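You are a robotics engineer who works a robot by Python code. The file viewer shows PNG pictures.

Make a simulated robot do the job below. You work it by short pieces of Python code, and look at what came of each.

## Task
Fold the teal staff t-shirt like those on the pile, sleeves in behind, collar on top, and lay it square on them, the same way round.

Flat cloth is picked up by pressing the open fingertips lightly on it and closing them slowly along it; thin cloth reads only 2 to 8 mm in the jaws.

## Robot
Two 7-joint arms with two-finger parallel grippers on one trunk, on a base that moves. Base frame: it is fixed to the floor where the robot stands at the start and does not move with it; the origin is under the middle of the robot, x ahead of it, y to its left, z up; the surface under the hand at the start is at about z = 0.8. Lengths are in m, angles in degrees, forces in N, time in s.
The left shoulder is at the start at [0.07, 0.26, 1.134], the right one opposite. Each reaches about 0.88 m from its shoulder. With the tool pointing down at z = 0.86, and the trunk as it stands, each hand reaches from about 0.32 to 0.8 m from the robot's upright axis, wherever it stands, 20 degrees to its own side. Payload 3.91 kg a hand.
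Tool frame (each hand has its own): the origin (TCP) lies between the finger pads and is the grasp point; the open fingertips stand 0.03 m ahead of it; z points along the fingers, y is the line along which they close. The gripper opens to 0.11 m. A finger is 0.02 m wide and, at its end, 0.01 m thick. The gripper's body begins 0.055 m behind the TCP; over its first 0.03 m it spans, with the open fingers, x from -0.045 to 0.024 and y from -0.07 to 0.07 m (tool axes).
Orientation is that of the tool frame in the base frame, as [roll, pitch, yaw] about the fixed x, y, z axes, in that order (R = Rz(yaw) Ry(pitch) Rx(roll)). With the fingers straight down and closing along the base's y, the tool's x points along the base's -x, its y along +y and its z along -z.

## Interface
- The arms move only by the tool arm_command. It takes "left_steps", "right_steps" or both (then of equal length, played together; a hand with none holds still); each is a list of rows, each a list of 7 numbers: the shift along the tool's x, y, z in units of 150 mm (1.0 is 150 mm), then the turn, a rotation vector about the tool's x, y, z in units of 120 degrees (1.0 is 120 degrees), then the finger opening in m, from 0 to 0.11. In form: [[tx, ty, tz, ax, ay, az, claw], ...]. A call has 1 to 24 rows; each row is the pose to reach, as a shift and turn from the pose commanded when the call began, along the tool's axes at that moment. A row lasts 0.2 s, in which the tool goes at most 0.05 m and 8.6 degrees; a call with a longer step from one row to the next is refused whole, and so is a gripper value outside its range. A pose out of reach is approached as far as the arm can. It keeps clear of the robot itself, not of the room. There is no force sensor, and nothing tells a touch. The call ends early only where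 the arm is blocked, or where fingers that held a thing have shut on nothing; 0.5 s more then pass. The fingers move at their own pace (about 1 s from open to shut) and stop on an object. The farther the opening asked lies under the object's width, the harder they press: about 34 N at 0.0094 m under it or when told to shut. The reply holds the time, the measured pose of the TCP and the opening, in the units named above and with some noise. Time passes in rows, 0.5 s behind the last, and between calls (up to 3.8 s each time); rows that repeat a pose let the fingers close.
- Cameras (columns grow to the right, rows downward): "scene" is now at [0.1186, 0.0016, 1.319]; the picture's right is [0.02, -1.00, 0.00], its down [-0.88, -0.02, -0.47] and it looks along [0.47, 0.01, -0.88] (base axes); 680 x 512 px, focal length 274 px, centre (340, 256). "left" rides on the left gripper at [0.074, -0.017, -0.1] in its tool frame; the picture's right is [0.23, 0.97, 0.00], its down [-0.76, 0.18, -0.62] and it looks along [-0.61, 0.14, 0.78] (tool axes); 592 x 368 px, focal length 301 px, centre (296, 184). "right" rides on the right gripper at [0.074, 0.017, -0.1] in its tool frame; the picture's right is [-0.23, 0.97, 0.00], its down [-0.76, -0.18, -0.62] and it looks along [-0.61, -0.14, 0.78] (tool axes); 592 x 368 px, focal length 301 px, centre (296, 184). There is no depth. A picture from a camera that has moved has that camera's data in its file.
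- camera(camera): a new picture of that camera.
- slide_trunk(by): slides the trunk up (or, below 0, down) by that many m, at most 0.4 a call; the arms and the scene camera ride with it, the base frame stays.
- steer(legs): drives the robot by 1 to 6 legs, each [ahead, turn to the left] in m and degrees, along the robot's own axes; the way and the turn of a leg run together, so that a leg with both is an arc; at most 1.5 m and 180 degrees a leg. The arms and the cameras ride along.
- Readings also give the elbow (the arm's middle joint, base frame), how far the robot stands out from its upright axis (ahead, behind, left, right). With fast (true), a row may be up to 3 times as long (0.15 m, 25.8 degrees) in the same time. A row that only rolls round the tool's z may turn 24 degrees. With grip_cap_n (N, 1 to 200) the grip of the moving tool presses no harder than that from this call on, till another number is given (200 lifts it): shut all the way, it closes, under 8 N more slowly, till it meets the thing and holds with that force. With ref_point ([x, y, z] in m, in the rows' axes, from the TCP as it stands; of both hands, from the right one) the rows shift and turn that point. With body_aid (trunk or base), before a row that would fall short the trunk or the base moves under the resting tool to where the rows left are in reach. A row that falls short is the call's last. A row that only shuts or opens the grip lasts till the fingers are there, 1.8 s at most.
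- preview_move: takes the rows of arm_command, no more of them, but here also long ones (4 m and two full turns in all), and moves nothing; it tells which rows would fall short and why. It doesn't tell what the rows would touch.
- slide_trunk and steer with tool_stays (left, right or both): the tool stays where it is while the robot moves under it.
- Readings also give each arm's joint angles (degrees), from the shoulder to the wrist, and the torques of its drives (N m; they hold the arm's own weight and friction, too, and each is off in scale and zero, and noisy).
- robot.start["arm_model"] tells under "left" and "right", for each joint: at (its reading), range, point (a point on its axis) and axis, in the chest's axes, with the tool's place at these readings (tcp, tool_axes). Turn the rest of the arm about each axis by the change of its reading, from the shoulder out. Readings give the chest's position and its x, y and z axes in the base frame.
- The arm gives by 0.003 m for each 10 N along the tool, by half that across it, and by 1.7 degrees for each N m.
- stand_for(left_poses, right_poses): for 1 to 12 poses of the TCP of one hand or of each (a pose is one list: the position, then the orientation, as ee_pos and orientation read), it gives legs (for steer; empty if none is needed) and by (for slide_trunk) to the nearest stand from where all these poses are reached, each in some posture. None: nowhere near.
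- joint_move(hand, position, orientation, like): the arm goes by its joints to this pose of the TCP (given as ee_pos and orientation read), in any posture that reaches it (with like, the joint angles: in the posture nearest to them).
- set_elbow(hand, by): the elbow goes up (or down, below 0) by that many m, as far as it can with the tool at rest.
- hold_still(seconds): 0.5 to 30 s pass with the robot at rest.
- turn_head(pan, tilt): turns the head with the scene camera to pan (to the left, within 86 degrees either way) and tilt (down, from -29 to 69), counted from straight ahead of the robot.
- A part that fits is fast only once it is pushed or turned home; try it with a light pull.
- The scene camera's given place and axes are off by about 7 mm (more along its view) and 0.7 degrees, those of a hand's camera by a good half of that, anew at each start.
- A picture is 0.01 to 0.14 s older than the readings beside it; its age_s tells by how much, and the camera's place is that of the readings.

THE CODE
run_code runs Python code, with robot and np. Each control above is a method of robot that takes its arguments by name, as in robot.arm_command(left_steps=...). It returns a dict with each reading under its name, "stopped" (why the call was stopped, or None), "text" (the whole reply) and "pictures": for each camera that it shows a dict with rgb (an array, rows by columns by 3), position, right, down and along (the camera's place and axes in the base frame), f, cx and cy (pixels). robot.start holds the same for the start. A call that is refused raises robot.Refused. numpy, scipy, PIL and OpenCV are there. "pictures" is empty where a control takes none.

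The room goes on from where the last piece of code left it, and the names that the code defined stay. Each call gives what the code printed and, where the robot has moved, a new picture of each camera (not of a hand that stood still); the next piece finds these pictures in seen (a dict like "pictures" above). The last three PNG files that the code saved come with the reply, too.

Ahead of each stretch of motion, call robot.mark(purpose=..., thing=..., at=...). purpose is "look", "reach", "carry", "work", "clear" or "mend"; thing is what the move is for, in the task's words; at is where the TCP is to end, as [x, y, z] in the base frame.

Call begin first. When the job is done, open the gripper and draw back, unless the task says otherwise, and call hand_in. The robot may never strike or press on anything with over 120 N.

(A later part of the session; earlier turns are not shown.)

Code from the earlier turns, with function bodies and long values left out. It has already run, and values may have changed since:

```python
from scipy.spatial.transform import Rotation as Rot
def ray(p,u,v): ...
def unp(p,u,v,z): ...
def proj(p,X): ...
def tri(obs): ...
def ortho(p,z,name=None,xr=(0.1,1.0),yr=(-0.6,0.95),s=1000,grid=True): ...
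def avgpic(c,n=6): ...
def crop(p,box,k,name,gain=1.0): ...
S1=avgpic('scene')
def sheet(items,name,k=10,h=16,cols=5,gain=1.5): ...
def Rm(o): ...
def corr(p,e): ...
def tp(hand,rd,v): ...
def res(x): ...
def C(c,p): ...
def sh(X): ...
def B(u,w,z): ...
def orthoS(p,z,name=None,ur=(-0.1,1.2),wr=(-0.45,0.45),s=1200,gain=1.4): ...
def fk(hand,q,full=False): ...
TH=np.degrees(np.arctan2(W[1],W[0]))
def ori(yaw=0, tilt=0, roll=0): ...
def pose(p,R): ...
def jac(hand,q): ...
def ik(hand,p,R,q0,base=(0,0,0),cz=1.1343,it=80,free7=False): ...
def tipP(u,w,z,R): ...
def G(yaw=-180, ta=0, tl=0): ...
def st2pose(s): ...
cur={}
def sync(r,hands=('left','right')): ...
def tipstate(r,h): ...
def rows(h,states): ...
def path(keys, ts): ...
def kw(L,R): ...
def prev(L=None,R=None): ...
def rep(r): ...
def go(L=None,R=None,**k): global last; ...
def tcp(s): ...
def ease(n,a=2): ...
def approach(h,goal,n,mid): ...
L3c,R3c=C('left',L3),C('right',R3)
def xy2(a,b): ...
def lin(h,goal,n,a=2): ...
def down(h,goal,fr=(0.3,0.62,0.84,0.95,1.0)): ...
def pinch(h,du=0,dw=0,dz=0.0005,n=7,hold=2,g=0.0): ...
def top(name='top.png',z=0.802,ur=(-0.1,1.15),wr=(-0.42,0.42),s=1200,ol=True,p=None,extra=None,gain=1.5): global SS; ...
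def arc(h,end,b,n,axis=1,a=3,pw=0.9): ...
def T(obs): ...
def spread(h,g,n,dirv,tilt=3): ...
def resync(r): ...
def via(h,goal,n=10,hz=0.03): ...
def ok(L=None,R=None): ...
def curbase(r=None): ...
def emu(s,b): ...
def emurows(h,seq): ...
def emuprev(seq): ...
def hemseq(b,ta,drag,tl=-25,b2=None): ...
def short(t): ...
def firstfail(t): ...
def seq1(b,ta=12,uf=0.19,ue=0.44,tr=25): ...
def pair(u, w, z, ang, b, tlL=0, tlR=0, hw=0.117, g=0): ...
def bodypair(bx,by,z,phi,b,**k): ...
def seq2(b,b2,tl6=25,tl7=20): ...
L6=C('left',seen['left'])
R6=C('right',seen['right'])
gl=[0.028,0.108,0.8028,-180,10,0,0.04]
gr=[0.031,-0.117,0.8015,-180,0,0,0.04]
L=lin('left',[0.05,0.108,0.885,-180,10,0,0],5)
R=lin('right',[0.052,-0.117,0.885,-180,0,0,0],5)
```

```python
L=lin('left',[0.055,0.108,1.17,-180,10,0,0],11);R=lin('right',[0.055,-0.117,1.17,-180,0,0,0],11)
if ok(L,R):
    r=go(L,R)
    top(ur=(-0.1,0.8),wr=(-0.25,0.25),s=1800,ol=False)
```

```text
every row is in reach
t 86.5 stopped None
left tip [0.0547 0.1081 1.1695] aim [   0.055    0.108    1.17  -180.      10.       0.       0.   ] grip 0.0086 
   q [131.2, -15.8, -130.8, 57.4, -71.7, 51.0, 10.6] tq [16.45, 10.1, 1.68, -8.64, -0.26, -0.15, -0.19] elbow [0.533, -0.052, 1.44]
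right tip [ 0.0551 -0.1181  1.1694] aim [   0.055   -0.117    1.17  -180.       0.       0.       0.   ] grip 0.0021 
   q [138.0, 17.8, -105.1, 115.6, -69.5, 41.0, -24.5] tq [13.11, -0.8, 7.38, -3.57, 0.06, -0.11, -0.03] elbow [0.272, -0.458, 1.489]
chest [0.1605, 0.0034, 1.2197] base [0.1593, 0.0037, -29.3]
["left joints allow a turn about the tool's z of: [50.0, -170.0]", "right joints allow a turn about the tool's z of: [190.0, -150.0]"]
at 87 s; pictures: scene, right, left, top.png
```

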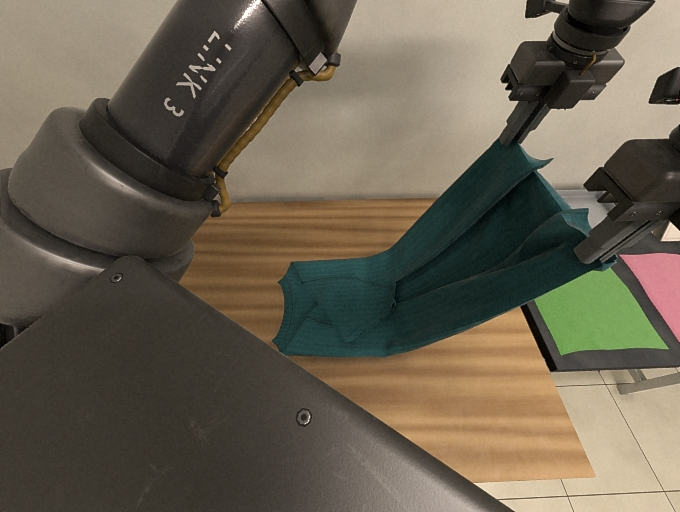

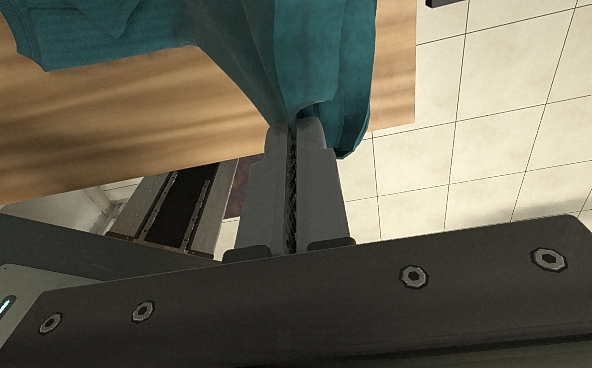

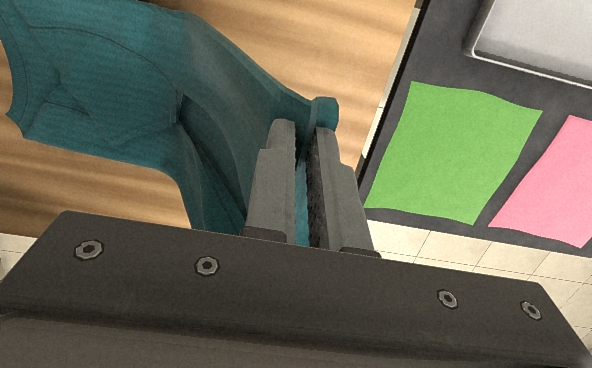

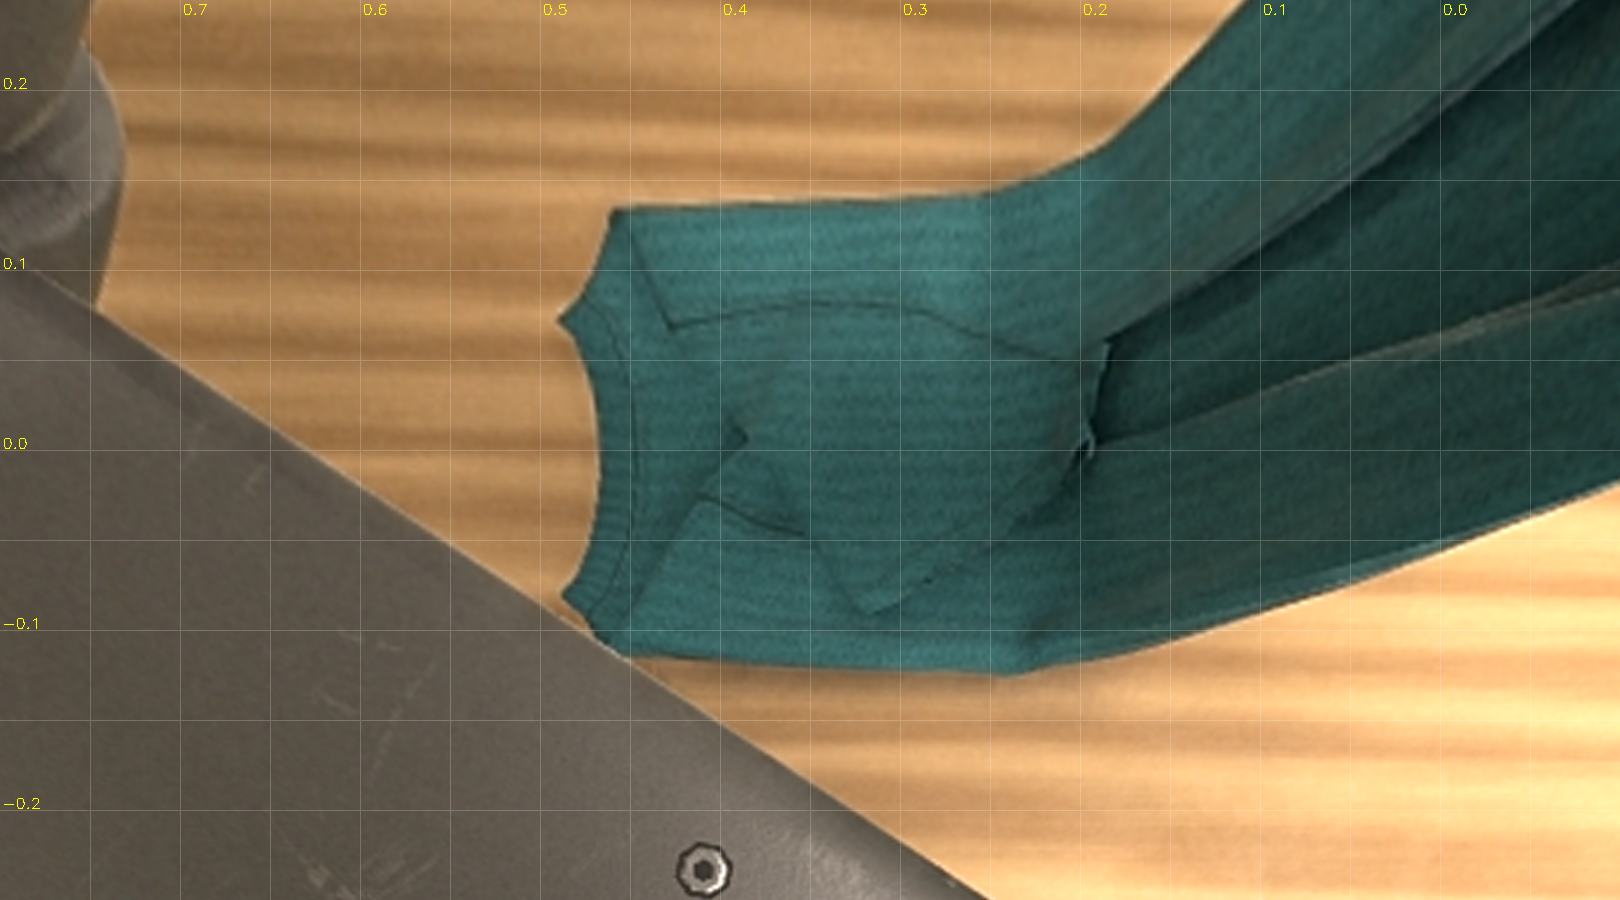

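```python
def hempath(w0,w1,ta,tl,ue):
    ks=[(0.055,1.17,0,0),(0.062,1.11,0.1,0),(0.13,1.08,0.3,0.05),(0.27,0.985,0.7,0.45),(0.36,0.895,0.95,0.85),(ue,0.836,1,1)]
    return path([[u,w0+(w1-w0)*f,z,-180,ta,tl*g,0] for u,z,f,g in ks],[0,3,7,13,18,23])
L=hempath(0.108,0.114,10,-25,0.403)
for tr in (5,10,15,20,25):
    R=hempath(-0.117,-0.108,0,tr,0.399)
    if ok(L,R):
        r=go(L,R)
        top(ur=(-0.05,0.6),wr=(-0.25,0.25),s=2000,ol=False,z=0.808);break
```

```text
right hand would fall short: row 17, 18, 19, 20, 21, 22, 23 (row 17: joint 2, 5 at its end (1 is at the shoulder); short by 0.008 m and 0.0 degrees; the last pose is in reach with the trunk moved by -0.6 m; with body_aid the robot looks for a place from which the rows are in reach)
right hand would fall short: row 20, 21, 22, 23 (row 20: joint 2, 5 at its end (1 is at the shoulder); short by 0.016 m and 0.0 degrees; the last pose is in reach with the trunk moved by -0.6 m; with body_aid the robot looks for a place from which the rows are in reach)
every row is in reach
t 92.5 stopped None
left tip [0.404  0.114  0.8361] aim [   0.403    0.114    0.836 -180.      10.     -25.       0.   ] grip 0.0083 
   q [90.8, 65.5, -124.8, 132.1, -35.2, -30.8, -9.7] tq [10.6, 1.12, 7.44, 2.63, 0.96, -0.01, -0.04] elbow [0.669, 0.399, 1.206]
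right tip [ 0.3989 -0.1085  0.8347] aim [   0.399   -0.108    0.836 -180.       0.      15.       0.   ] grip 0.0023 
   q [79.0, -23.4, -102.4, 100.7, -68.7, -11.6, -2.3] tq [11.87, -4.41, 11.41, 2.98, 1.08, -0.21, -0.08] elbow [0.467, -0.263, 1.15]
chest [0.1605, 0.0034, 1.2208] base [0.1593, 0.0037, -29.3]
["left joints allow a turn about the tool's z of: [160.0, -180.0]", "right joints allow a turn about the tool's z of: [170.0, -170.0]"]
at 93 s; pictures: scene, right, left, top.png
```

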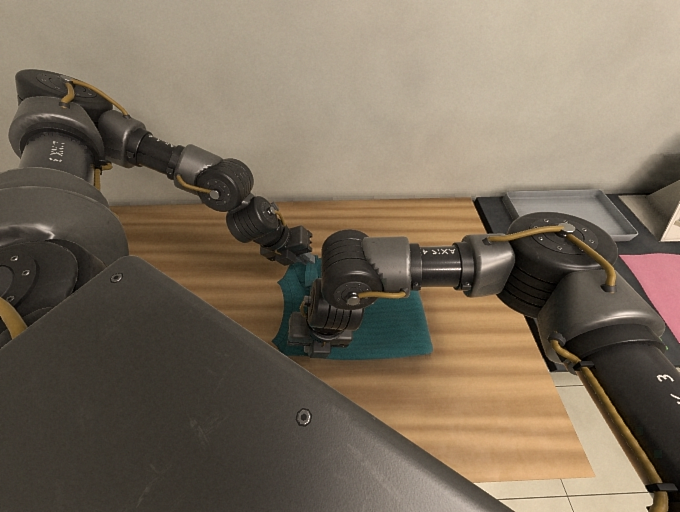

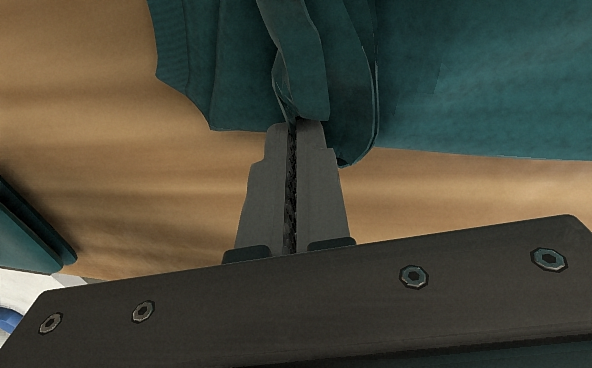

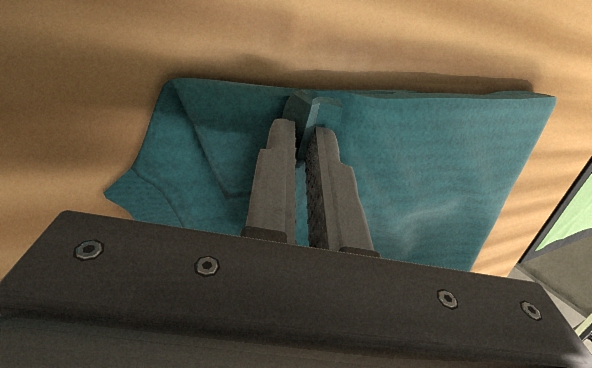

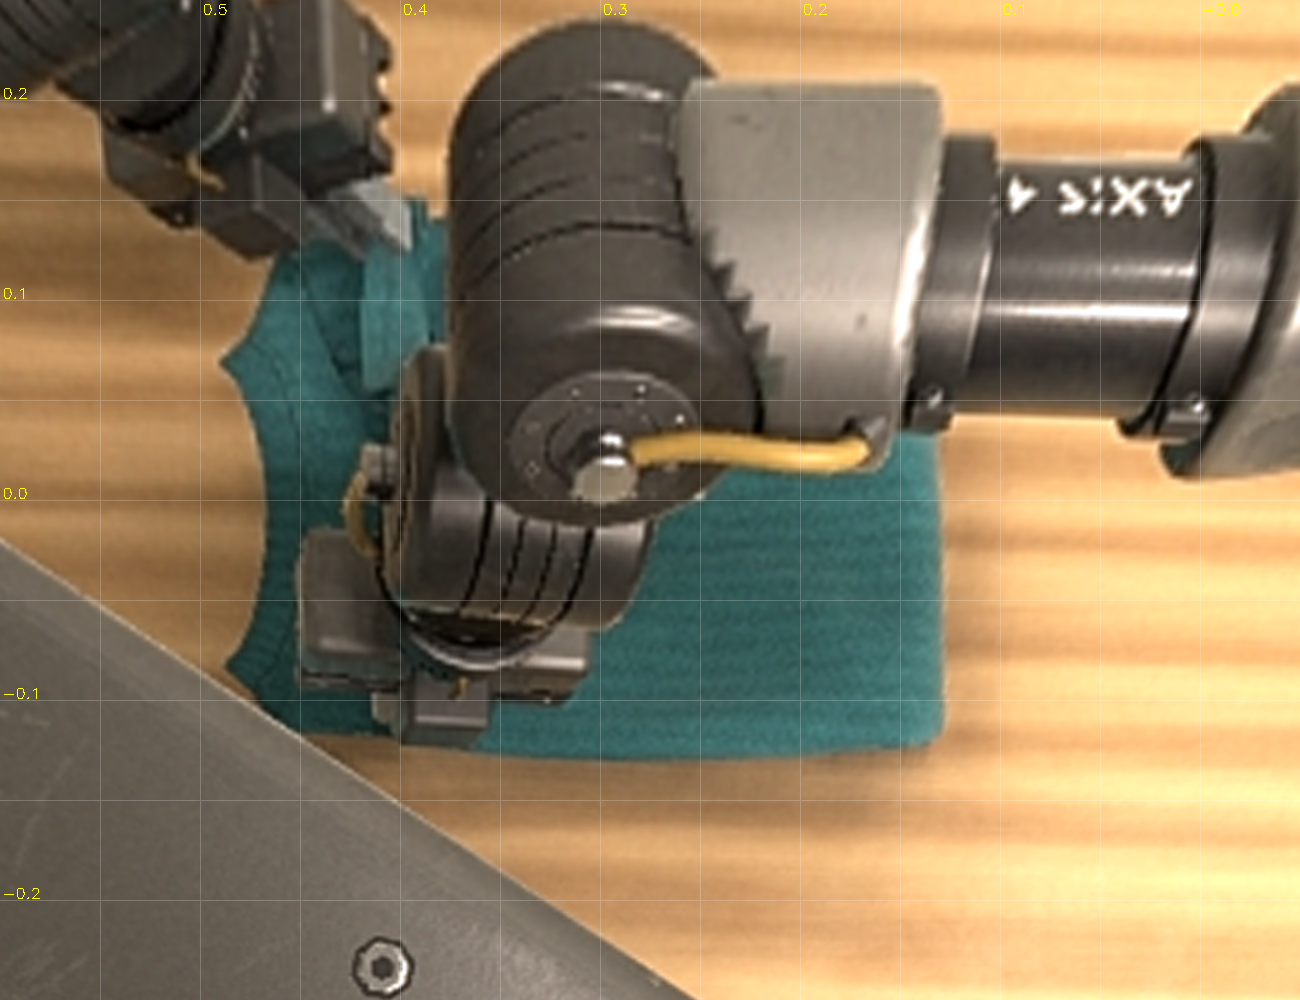

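```python
el=[0.33,0.115,0.94,-180,10,0,0.045];er=[0.30,-0.11,0.94,-180,0,5,0.045]
L=path([cur['left'],[0.411,0.114,0.832,-180,10,-22,0.02],[0.435,0.114,0.829,-180,10,-14,0.032],[0.462,0.114,0.832,-180,10,-8,0.04],[0.455,0.114,0.885,-180,10,-4,0.045],el],[0,2,5,8,11,17])
R=path([cur['right'],[0.407,-0.108,0.833,-180,0,19,0.016],[0.43,-0.108,0.832,-180,0,27,0.026],[0.452,-0.108,0.834,-180,0,34,0.03],[0.435,-0.108,0.885,-180,0,29,0.04],er],[0,2,5,8,11,17])
robot.mark(purpose="clear",thing="teal staff t-shirt: let go of the hem",at=tcp(el))
if ok(L,R):
    r=go(L,R)
    top(ur=(-0.05,0.6),wr=(-0.25,0.25),s=2000,ol=False,z=0.812)
```

```text
every row is in reach
t 97.1 stopped None
left tip [0.3299 0.1145 0.9407] aim [   0.33     0.115    0.94  -180.      10.      -0.       0.045] grip 0.0455 
   q [111.0, 30.4, -118.6, 127.2, -71.4, -3.8, 36.6] tq [14.72, -0.88, 5.96, -1.89, -0.34, -0.06, -0.09] elbow [0.712, 0.185, 1.329]
right tip [ 0.2998 -0.1111  0.9394] aim [   0.3     -0.11     0.94  -180.       0.       5.       0.045] grip 0.046 
   q [103.2, -16.5, -98.3, 115.7, -68.7, 5.2, 9.0] tq [12.88, 2.09, 10.21, 0.67, 0.41, -0.11, -0.06] elbow [0.463, -0.307, 1.297]
chest [0.1606, 0.0033, 1.2203] base [0.1593, 0.0037, -29.3]
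["left joints allow a turn about the tool's z of: [210.0, -130.0]", "right joints allow a turn about the tool's z of: [160.0, -180.0]"]
at 97 s; pictures: scene, right, left, top.png
```

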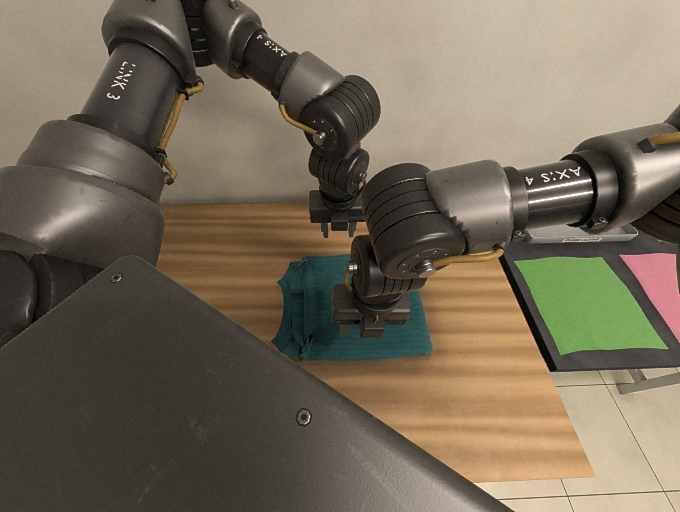

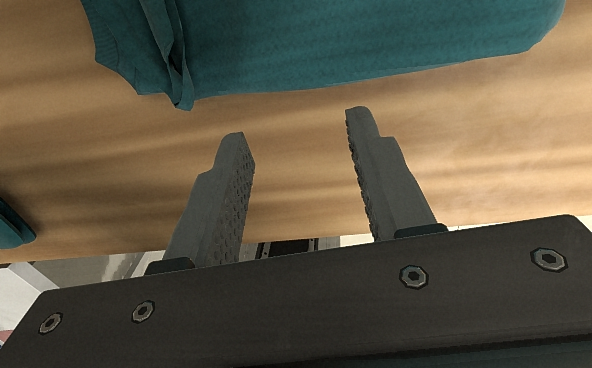

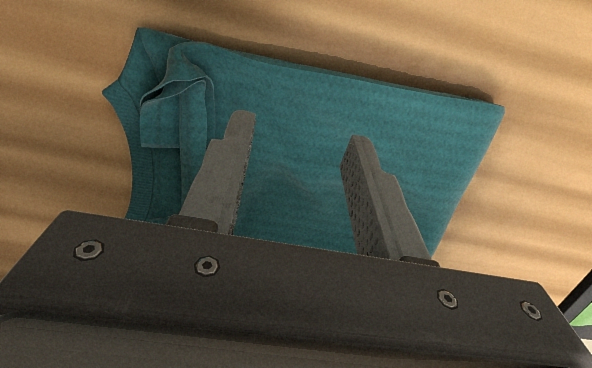

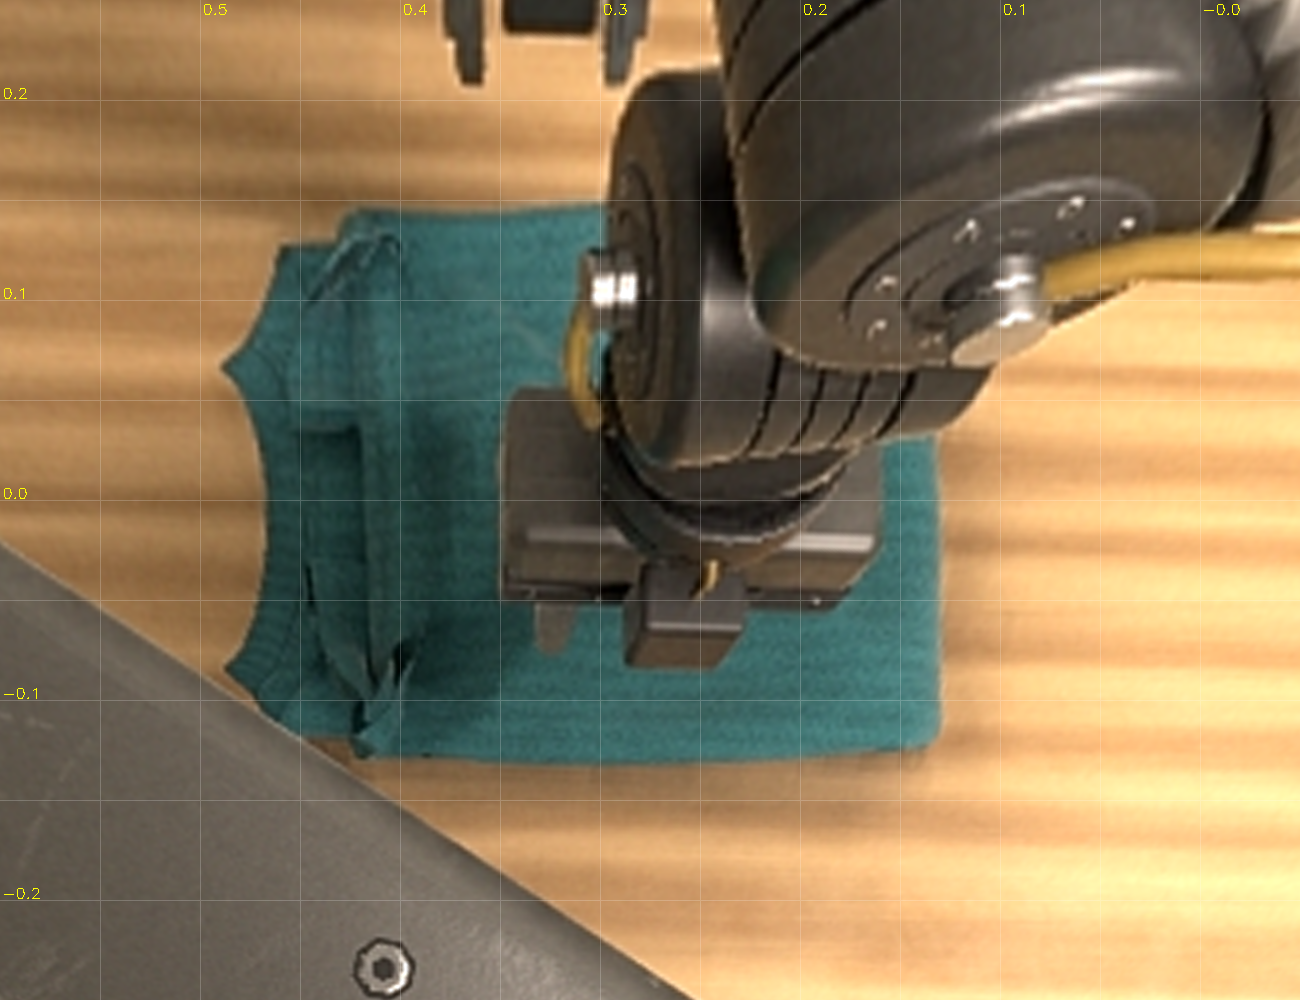

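```python
L1=path([cur['left'],[0.362,0.113,0.865,-180,3,2,0.01],[0.37,0.112,0.825,-180,0,3,0.0],[0.37,0.112,0.8075,-180,0,3,0.0]],[0,3,6,9])
R1=path([cur['right'],[0.35,-0.106,0.868,-180,0,11,0.012],[0.366,-0.106,0.83,-180,0,15,0.0],[0.372,-0.106,0.818,-180,0,17,0.0]],[0,3,6,9])
sv=cur['left'];cur['left']=L1[-1];L2_=spread('left',0.10,10,(1,0));cur['left']=sv
R2_=path([R1[-1],[0.42,-0.106,0.818,-180,0,29,0],[0.478,-0.106,0.818,-180,0,43,0]],[0,5,11])
L3_=path([L2_[-1],L2_[-1]+[-0.003,0,0.06,0,0,0,0]],[0,4]);R3_=path([R2_[-1],[0.468,-0.106,0.87,-180,0,39,0.01]],[0,4])
L=np.vstack([L1,L2_,L3_]);R=np.vstack([R1,R2_,R3_])
robot.mark(purpose="mend",thing="teal staff t-shirt: smooth the turned-back hem",at=tcp(L2_[-1]))
if ok(L,R):
    r=go(L,R)
```

```text
every row is in reach
t 102.5 stopped None
left tip [0.4176 0.1117 0.8705] aim [   0.417     0.112     0.8701 -180.        0.        3.        0.1   ] grip 0.0996 
   q [102.0, 44.6, -121.3, 125.8, -69.3, -5.0, 21.7] tq [13.97, -1.6, 6.55, 0.12, -0.3, 0.13, -0.09] elbow [0.718, 0.272, 1.263]
right tip [ 0.4681 -0.1067  0.8689] aim [   0.468   -0.106    0.87  -180.       0.      39.       0.01 ] grip 0.0135 
   q [77.3, -17.2, -104.2, 103.9, -43.4, -9.9, -10.8] tq [12.17, -4.46, 11.58, 3.09, 1.84, -0.02, -0.01] elbow [0.462, -0.303, 1.1339]
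chest [0.1609, 0.0036, 1.2192] base [0.1593, 0.0037, -29.3]
["left joints allow a turn about the tool's z of: [190.0, -150.0]", "right joints allow a turn about the tool's z of: [190.0, -170.0]"]
at 103 s; pictures: scene, right, left
```

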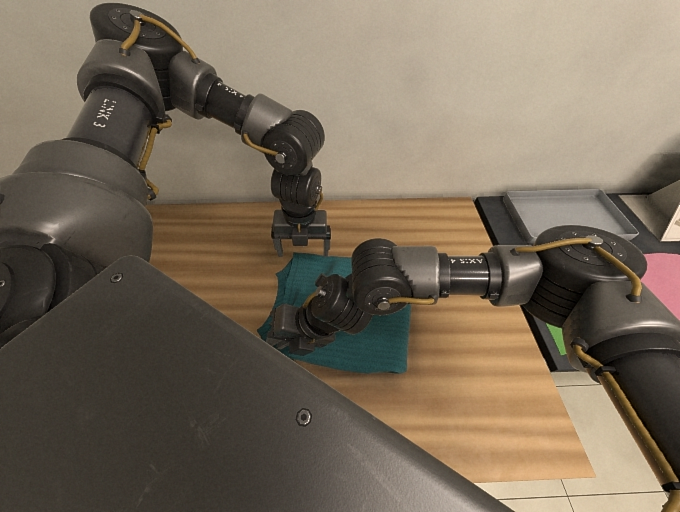

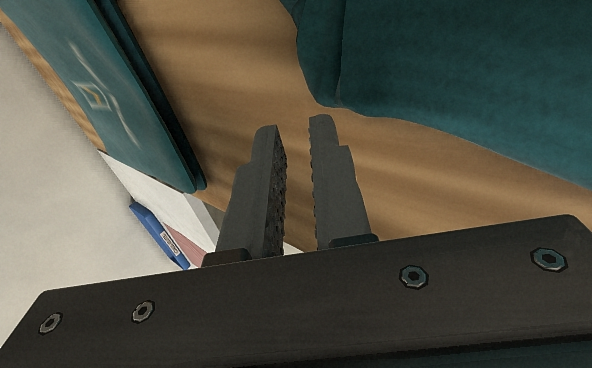

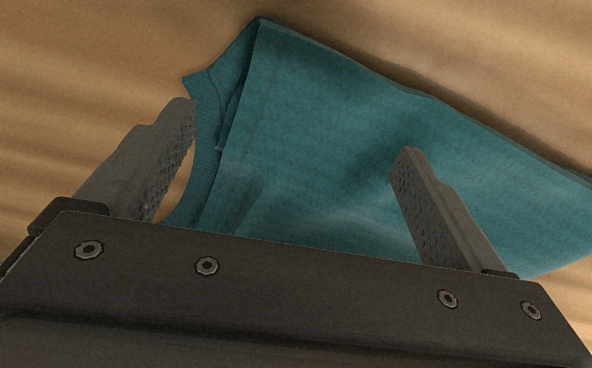

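```python
top(ur=(0.0,0.65),wr=(-0.25,0.25),s=2000,ol=False,z=0.812)
L8=C('left',avgpic('left',3));R8=C('right',avgpic('right',3))
top('t1.png',z=0.81,p=L8,ur=(0.0,0.65),wr=(-0.25,0.25),s=2000,ol=False,gain=1.8)
top('t2.png',z=0.81,p=R8,ur=(0.25,0.9),wr=(-0.35,0.05),s=2000,ol=False,gain=1.8)
```

```text
at 103 s; pictures: top.png, t1.png, t2.png
```

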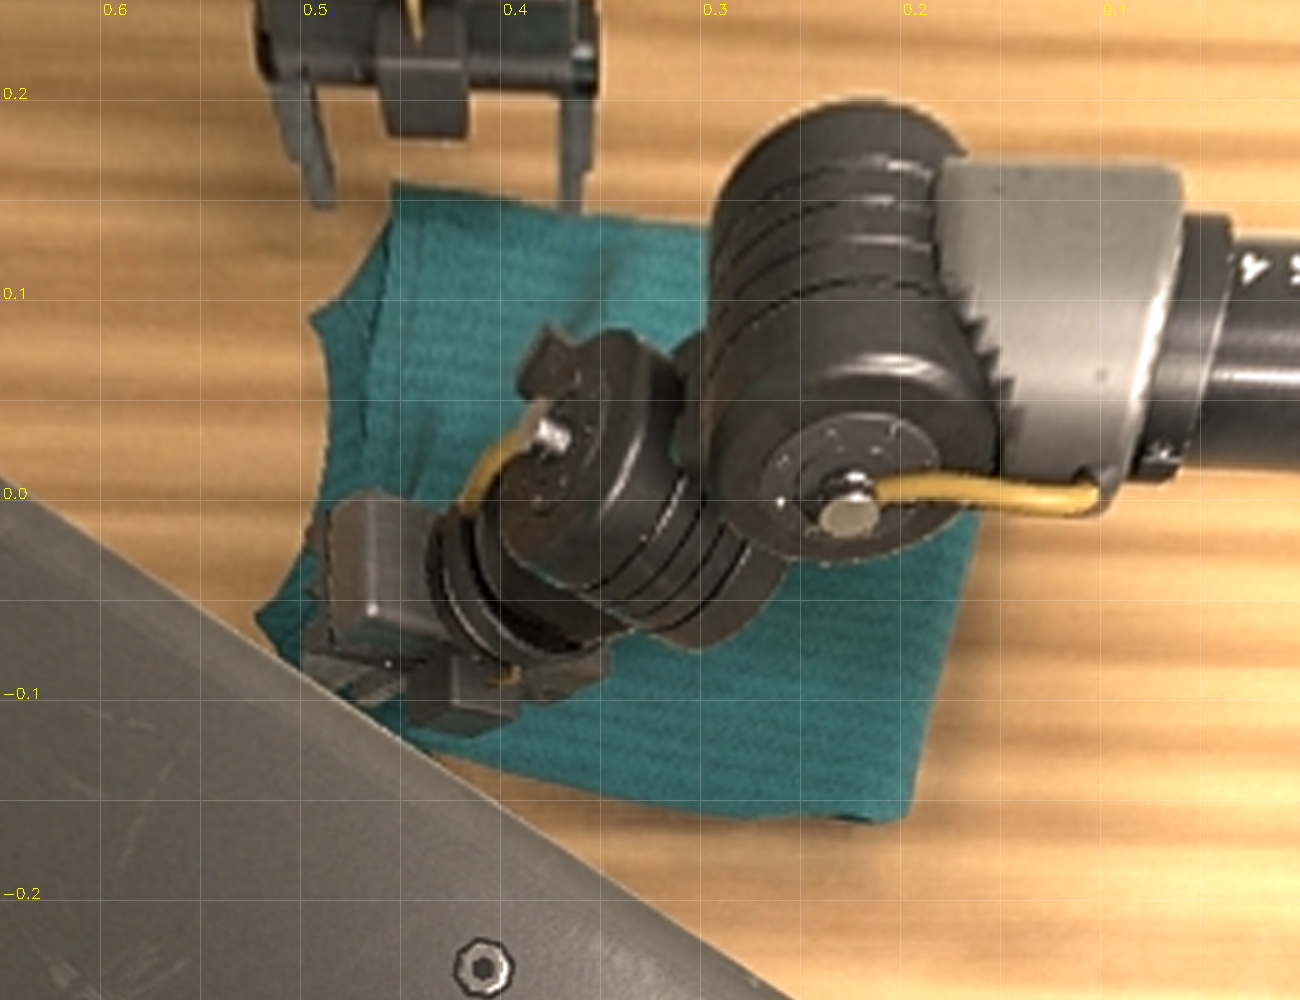

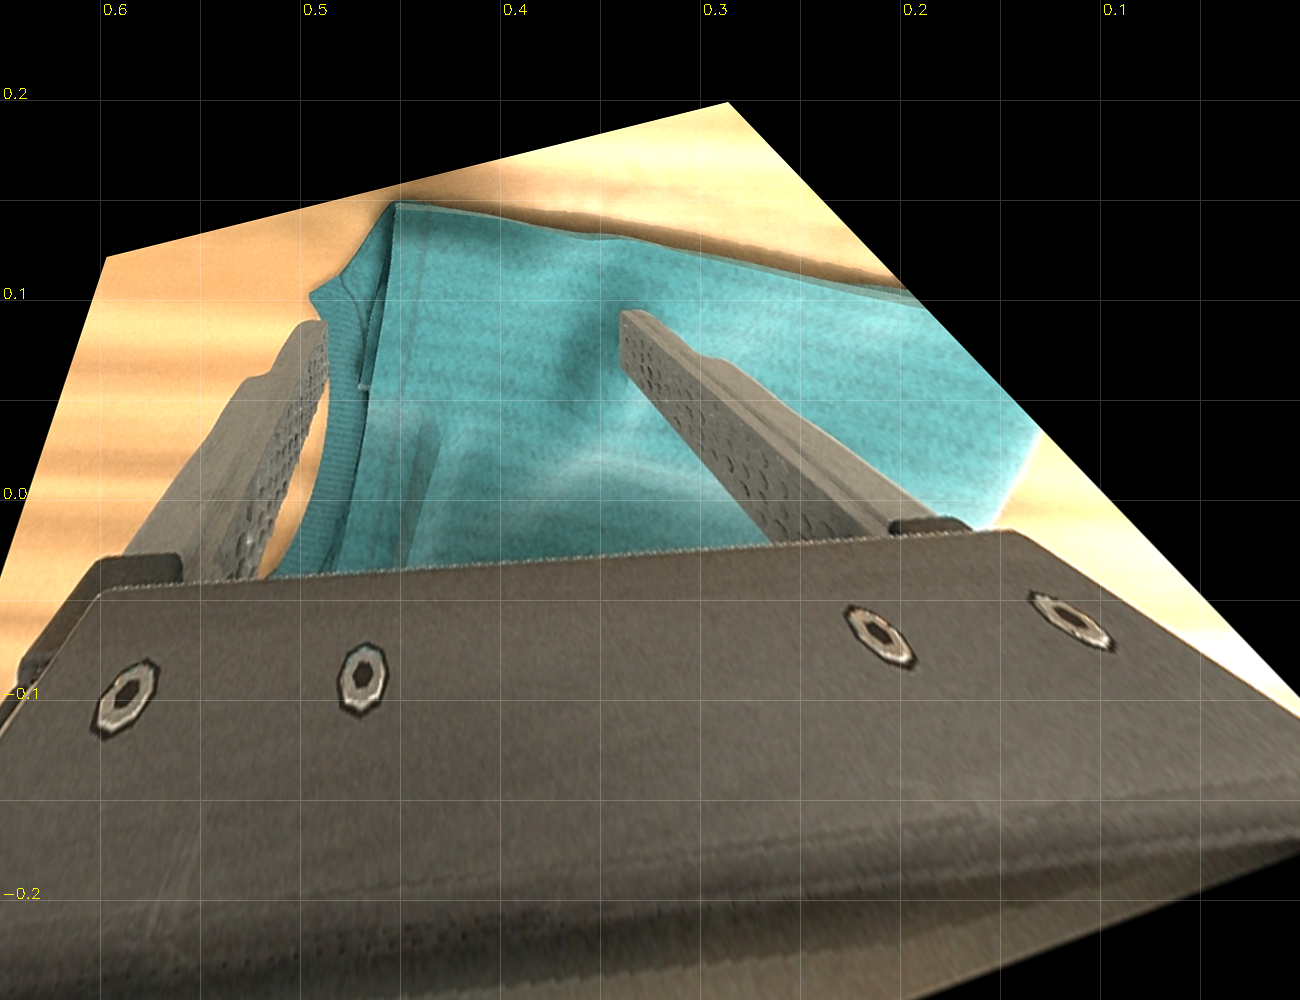

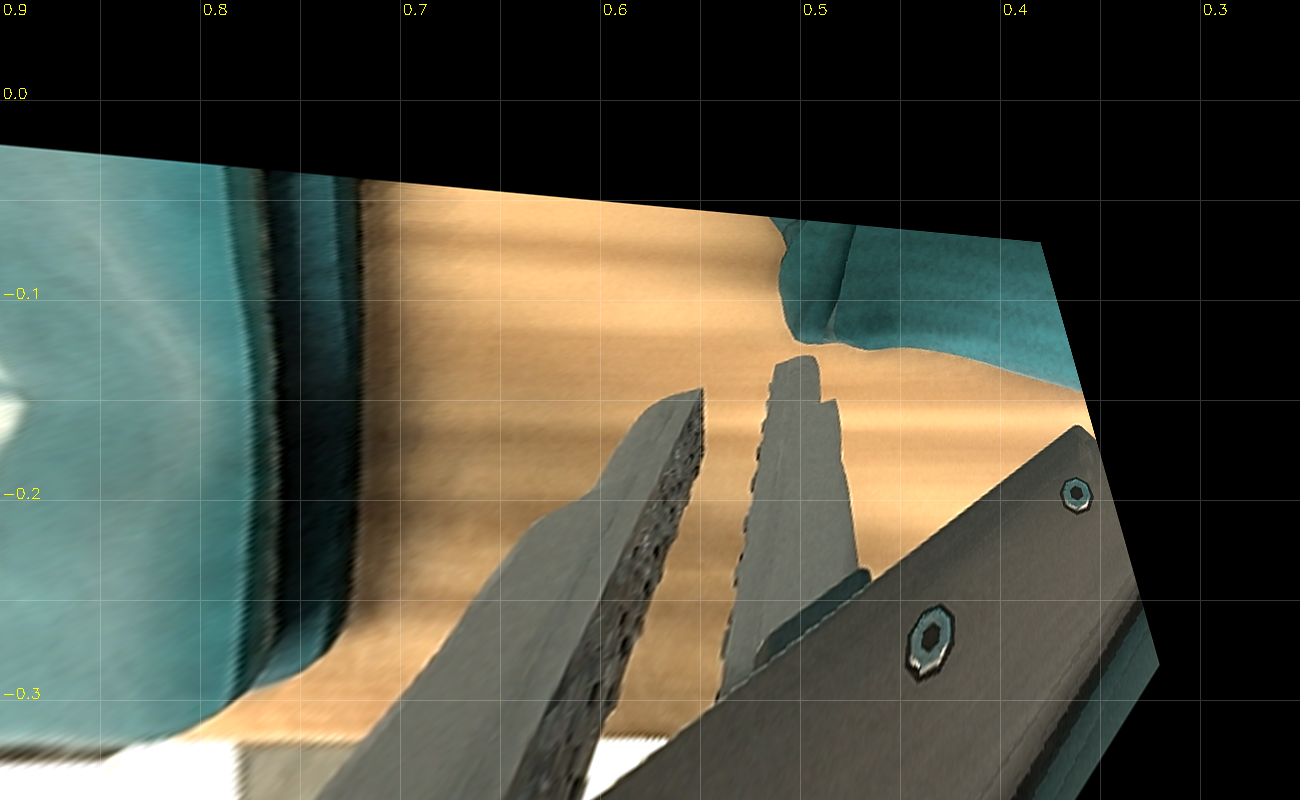

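```python
print('other table feet',[unp(L3c,u,v,0).round(2) for u,v in ((152,150),(25,150),(45,130))])
S1c=C('scene',S1)
for n,(u,v,z) in dict(FR=(307.5,199.5,.828),NR=(244.5,276.5,.83),NL=(138.5,228,.82),FL=(212,165.5,.82),cF=(190,178,.818),cN=(150.5,211,.818),lowNR=(238,284,.808),lowFR=(305.5,208,.809)).items(): print(n,sh(unp(S1c,u,v,z)))
def G(yaw=-180,ta=0,tl=0):
    lean=Rot.from_euler('y',-ta,degrees=True)*Rot.from_euler('x',tl,degrees=True)
    return Rot.from_euler('z',TH,degrees=True)*lean*Rot.from_euler('z',yaw,degrees=True)*Rot.from_matrix(np.diag([-1.,1,-1]))
def pair(u,w,z,ang,b,tlL=0,tlR=0,hw=0.103,g=0,oL=0,oR=0,taL=0,taR=0):
    a=np.radians(ang);d=np.array([np.sin(a),np.cos(a)])*hw
    return ([u+d[0],w+d[1],z,-180+ang+oL,taL,tlL,g],[u-d[0],w-d[1],z,-180+ang+oR,taR,tlR,g],b)
def seq3(b2,oL,oL2,tl6=25,tl7=(15,25),dz=0):
    b=curbase();k=dict(oL=oL);k2=dict(oL=oL2)
    s=[([0.3,0.1,0.92,-186+oL/2,0,3,0.05],[0.33,-0.12,0.9,-186,0,20,0.05],b),pair(0.185,-0.03,0.87,-13,b,7,7,**k),pair(0.185,-0.03,0.803,-13,b,7,7,**k),pair(0.26,-0.01,1.0,-10,b,**k),pair(0.31,0,1.22,0,b,**k)]
    s+=[bodypair(0.43,0.05,1.22,60,b,**k),bodypair(0.45,0,1.22,90,b,**k),bodypair(0.45,0,1.22+b2[3]-b[3],90,b2,**k),bodypair(0.5,0.0,1.22,(90+184-b2[2])/2,b2,**k)]
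    s+=[pair(1.10,-0.14,1.20,181,b2,tl6/2,tl6,**k2),pair(0.99,-0.14,1.07,181,b2,tl7[0],tl6,**k2),pair(0.88,-0.14,0.96,181,b2,*tl7,**k2),pair(0.785,-0.14,0.86,181,b2,*tl7,**k2),pair(0.74,-0.14,0.85,181,b2,0,0,**k2),pair(0.83,-0.14,0.835,181,b2,0,0,**k2)]
    return s
for b2 in ((0.10,0.17,55,1.22),(0.09,0.17,62,1.22),(0.06,0.2,55,1.22),(0.05,0.25,45,1.22),(0.08,0.2,55,1.3)):
    for oL,oL2 in ((0,0),(-10,-25),(-170,-180)):
        print(b2,oL,oL2,short(emuprev(seq3(b2,oL,oL2))))
```

```text
other table feet [array([-0.45,  0.51,  0.  ]), array([-0.59,  0.97,  0.  ]), array([-0.47,  0.88,  0.  ])]
FR [ 0.7341 -0.0025]
NR [ 0.7302 -0.2684]
NL [ 1.0592 -0.2747]
FL [ 1.0692 -0.0024]
cF [ 1.0882 -0.0738]
cN [ 1.0827 -0.2191]
lowNR [ 0.7447 -0.2827]
lowFR [ 0.734  -0.0164]
(0.1, 0.17, 55, 1.22) 0 0 left hand : row 13, 14 (row 13: joint 5, 7 at its end; short by 0.098 m and 0.0 degrees; the last pose is in reach with the trunk moved by 0.15 m)
(0.1, 0.17, 55, 1.22) -10 -25 every row is in reach
(0.1, 0.17, 55, 1.22) -170 -180 every row is in reach
(0.09, 0.17, 62, 1.22) 0 0 left hand : row 13, 14 (row 13: joint 2, 5 at its end; short by 0.03 m and 0.0 degrees; the last pose is in reach with the trunk moved by 0.15 m)
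(0.09, 0.17, 62, 1.22) -10 -25 left hand : row 13, 14 (row 13: joint 2, 5 at its end; short by 0.03 m and 0.0 degrees; the last pose is in reach with the trunk moved by 0.15 m)
(0.09, 0.17, 62, 1.22) -170 -180 left hand : row 13, 14 (row 13: joint 2, 5 at its end; short by 0.03 m and 0.0 degrees; the last pose is in reach with the trunk moved by 0.2 m)
(0.06, 0.2, 55, 1.22) 0 0 left hand : row 13, 14 (row 13: joint 2, 5, 7 at its end; short by 0.058 m and 0.0 degrees; the last pose is in reach with the trunk moved by 0.15 m)
(0.06, 0.2, 55, 1.22) -10 -25 left hand : row 13, 14 (row 13: joint 2, 5 at its end; short by 0.036 m and 0.0 degrees; the last pose is in reach with the trunk moved by 0.15 m)
(0.06, 0.2, 55, 1.22) -170 -180 left hand : row 13, 14 (row 13: joint 2, 5 at its end; short by 0.036 m and 0.0 degrees; the last pose is in reach with the trunk moved by 0.15 m)
(0.05, 0.25, 45, 1.22) 0 0 left hand : row 12, 13, 14, 15 (row 12: joint 5, 7 at its end; short by 0.093 m and 0.0 degrees; the last pose is in reach with the trunk moved by 0.15 m)
(0.05, 0.25, 45, 1.22) -10 -25 left hand : row 13, 14 (row 13: joint 2, 5 at its end; short by 0.044 m and 0.0 degrees; the last pose is in reach with the trunk moved by 0.15 m)
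(0.05, 0.25, 45, 1.22) -170 -180 left hand : row 13, 14 (row 13: joint 2, 5 at its end; short by 0.044 m and 0.0 degrees; the last pose is in reach with the trunk moved by 0.15 m)
(0.08, 0.2, 55, 1.3) 0 0 left hand : row 13, 14 (row 13: joint 2, 5, 7 at its end; short by 0.058 m and 0.0 degrees; the last pose is in reach with the trunk moved by 0.05 m)
(0.08, 0.2, 55, 1.3) -10 -25 left hand : row 13, 14 (row 13: joint 2, 5 at its end; short by 0.035 m and 0.0 degrees; the last pose is in reach with the trunk moved by 0.05 m)
(0.08, 0.2, 55, 1.3) -170 -180 left hand : row 13, 14 (row 13: joint 2, 5 at its end; short by 0.035 m and 0.0 degrees; the last pose is in reach with the trunk moved by 0.05 m)
at 103 s; pictures: scene
```

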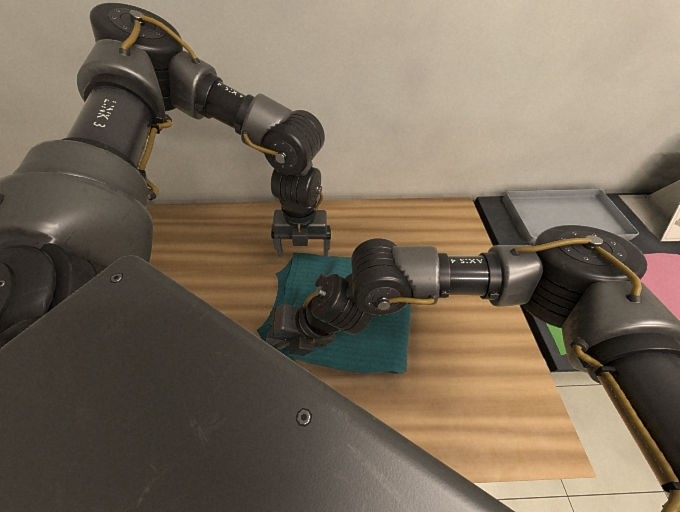

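```python
hl,hr,_=pair(0.189,-0.028,0.865,-13,None,7,7,g=0.055,oL=-6)
L=path([cur['left'],[0.31,0.10,0.895,-188,0,5,0.075],hl],[0,6,13]);R=path([cur['right'],[0.36,-0.115,0.89,-185,0,23,0.03],hr],[0,6,13])
robot.mark(purpose="reach",thing="teal staff t-shirt: corners of the half fold",at=tcp(hl))
if ok(L,R):
    r=go(L,R)
    top(ur=(0.0,0.65),wr=(-0.25,0.25),s=2000,ol=False,z=0.812)
    L9=C('left',avgpic('left',3));R9=C('right',avgpic('right',3))
    top('t1.png',z=0.81,p=L9,ur=(0.05,0.35),wr=(-0.05,0.2),s=3000,ol=False,gain=1.6)
    top('t2.png',z=0.81,p=R9,ur=(0.1,0.4),wr=(-0.25,0.0),s=3000,ol=False,gain=1.6)
```

```text
every row is in reach
t 105.7 stopped None
left tip [0.1662 0.0726 0.8652] aim [   0.1658    0.0724    0.865  -199.        0.        7.        0.055 ] grip 0.0546 
   q [97.8, 3.4, -117.5, 86.9, -69.5, 12.5, 7.5] tq [17.7, 1.38, 8.47, -1.88, -0.07, 0.18, 0.0] elbow [0.676, 0.007, 1.258]
right tip [ 0.2117 -0.1287  0.8639] aim [   0.2122   -0.1284    0.865  -193.        0.        7.        0.055 ] grip 0.0551 
   q [93.9, -2.8, -109.1, 121.3, -64.2, -6.4, 10.9] tq [14.3, -1.04, 9.74, 1.35, 0.46, -0.06, 0.01] elbow [0.446, -0.4, 1.236]
chest [0.1606, 0.0038, 1.2203] base [0.1593, 0.0037, -29.3]
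["left joints allow a turn about the tool's z of: [190.0, -170.0]", "right joints allow a turn about the tool's z of: [160.0, -180.0]"]
at 106 s; pictures: scene, right, left, top.png, t1.png, t2.png
```

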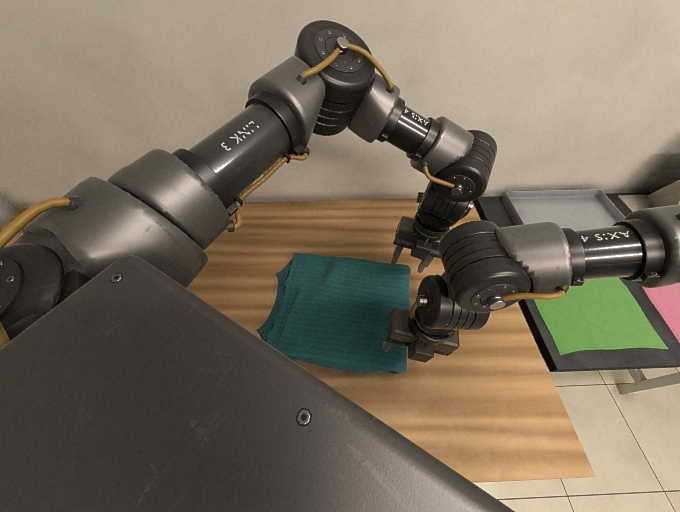

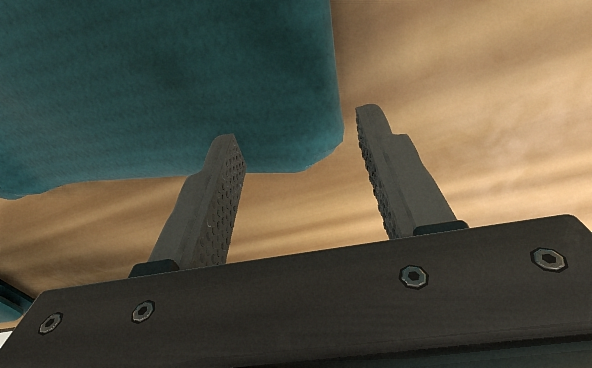

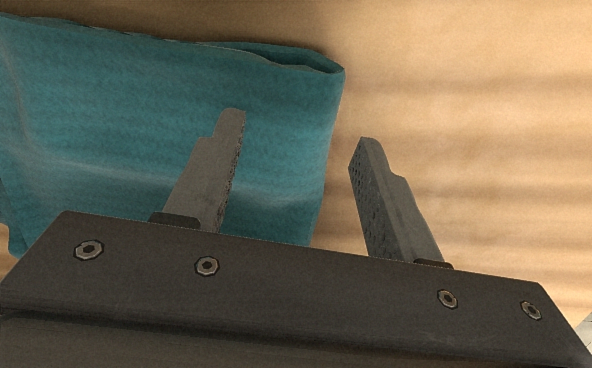

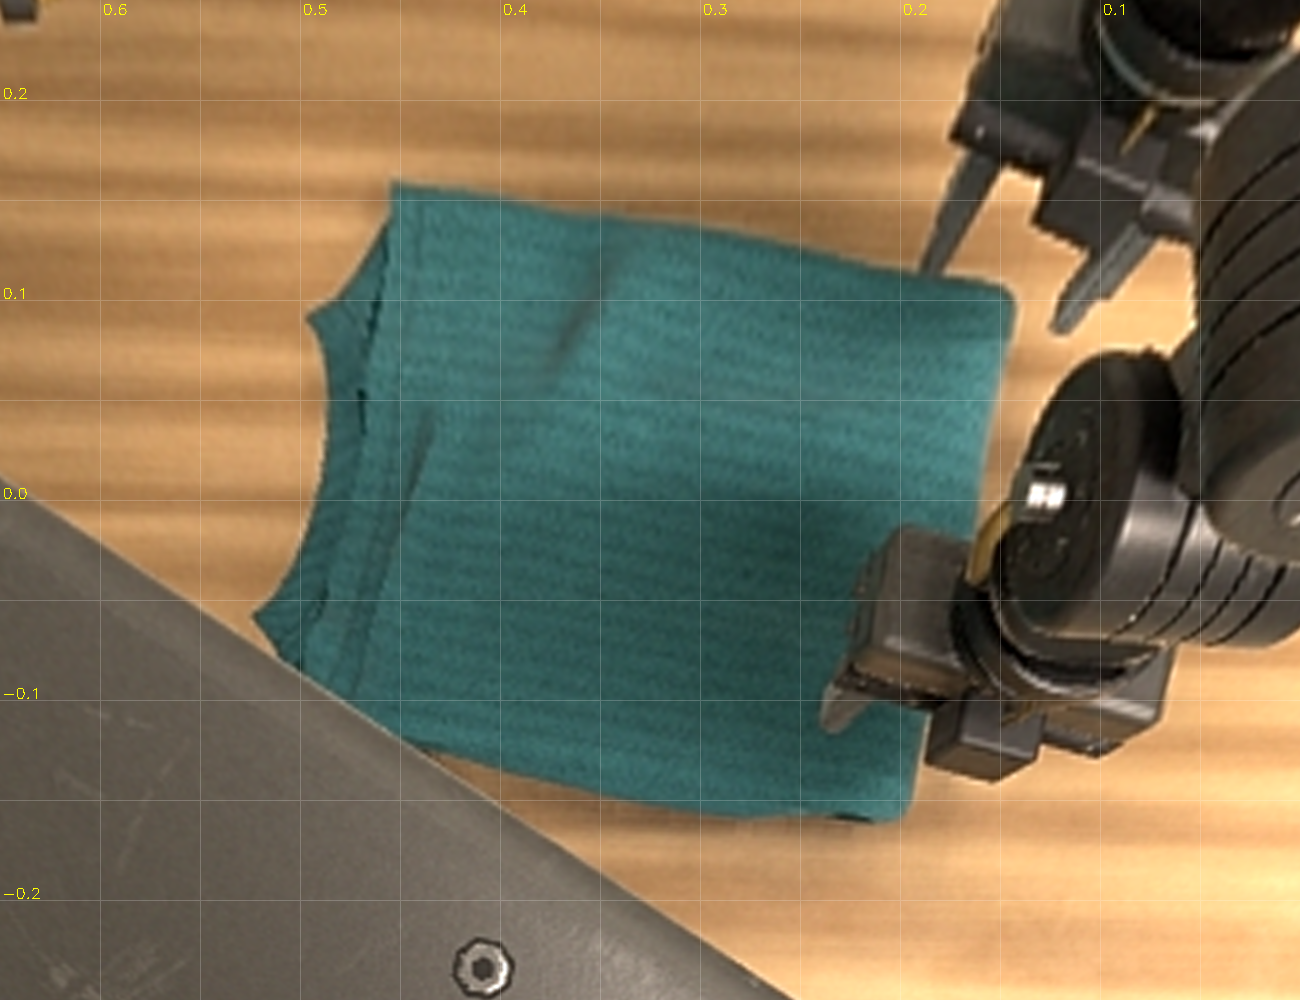

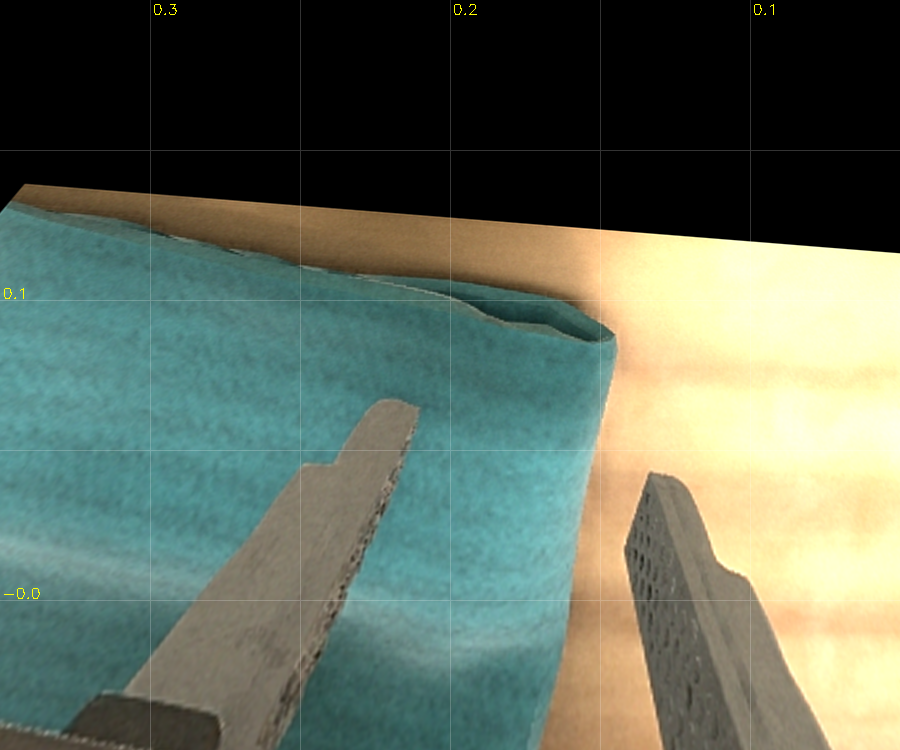

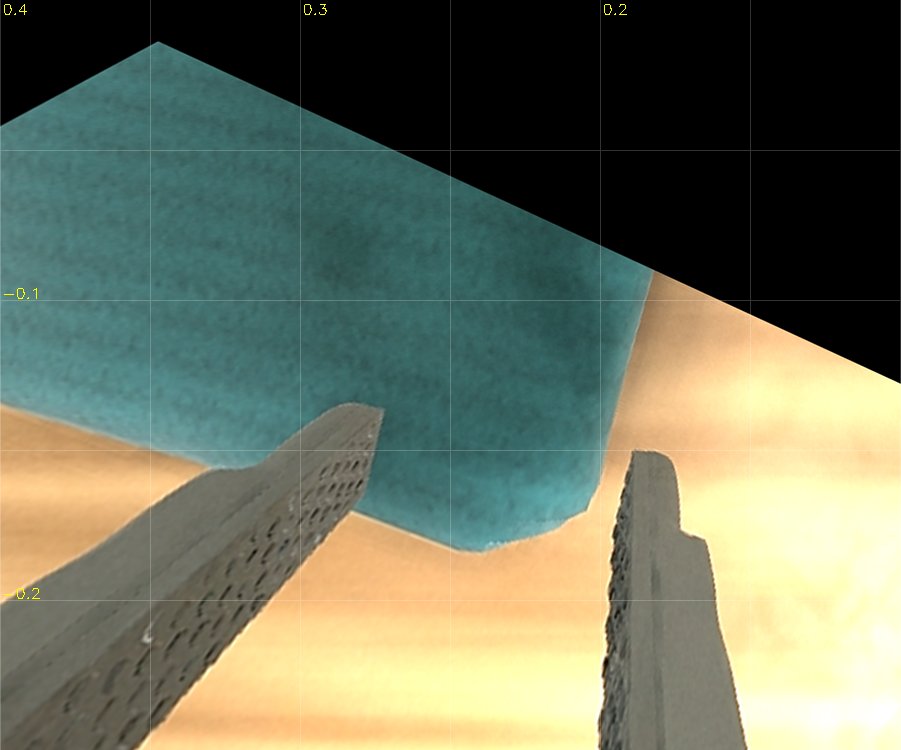

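```python
gl=np.array(hl);gr=np.array(hr);gl[2]=gr[2]=0.8035
L=down('left',gl,(0.22,0.5,0.74,0.89,0.97,1));R=down('right',gr,(0.22,0.5,0.74,0.89,0.97,1))
if ok(L,R): r=go(L,R)
```

```text
every row is in reach
t 107.3 stopped None
left tip [0.1658 0.072  0.8051] aim [   0.1658    0.0724    0.8035 -199.        0.        7.        0.055 ] grip 0.0546 
   q [91.3, 1.7, -120.6, 81.5, -66.4, 8.5, 5.0] tq [16.94, 0.3, 5.29, -1.63, -0.09, 0.2, -0.07] elbow [0.672, -0.003, 1.213]
right tip [ 0.2121 -0.1283  0.8051] aim [   0.2122   -0.1284    0.8035 -193.        0.        7.        0.055 ] grip 0.0551 
   q [87.2, -3.6, -115.1, 115.6, -60.9, -12.4, 5.0] tq [12.86, -2.57, 6.38, 2.18, 0.45, -0.31, -0.12] elbow [0.446, -0.396, 1.188]
chest [0.1597, 0.0034, 1.2199] base [0.1593, 0.0037, -29.3]
["left joints allow a turn about the tool's z of: [190.0, -170.0]", "right joints allow a turn about the tool's z of: [170.0, -180.0]"]
at 107 s; pictures: scene, right, left
```

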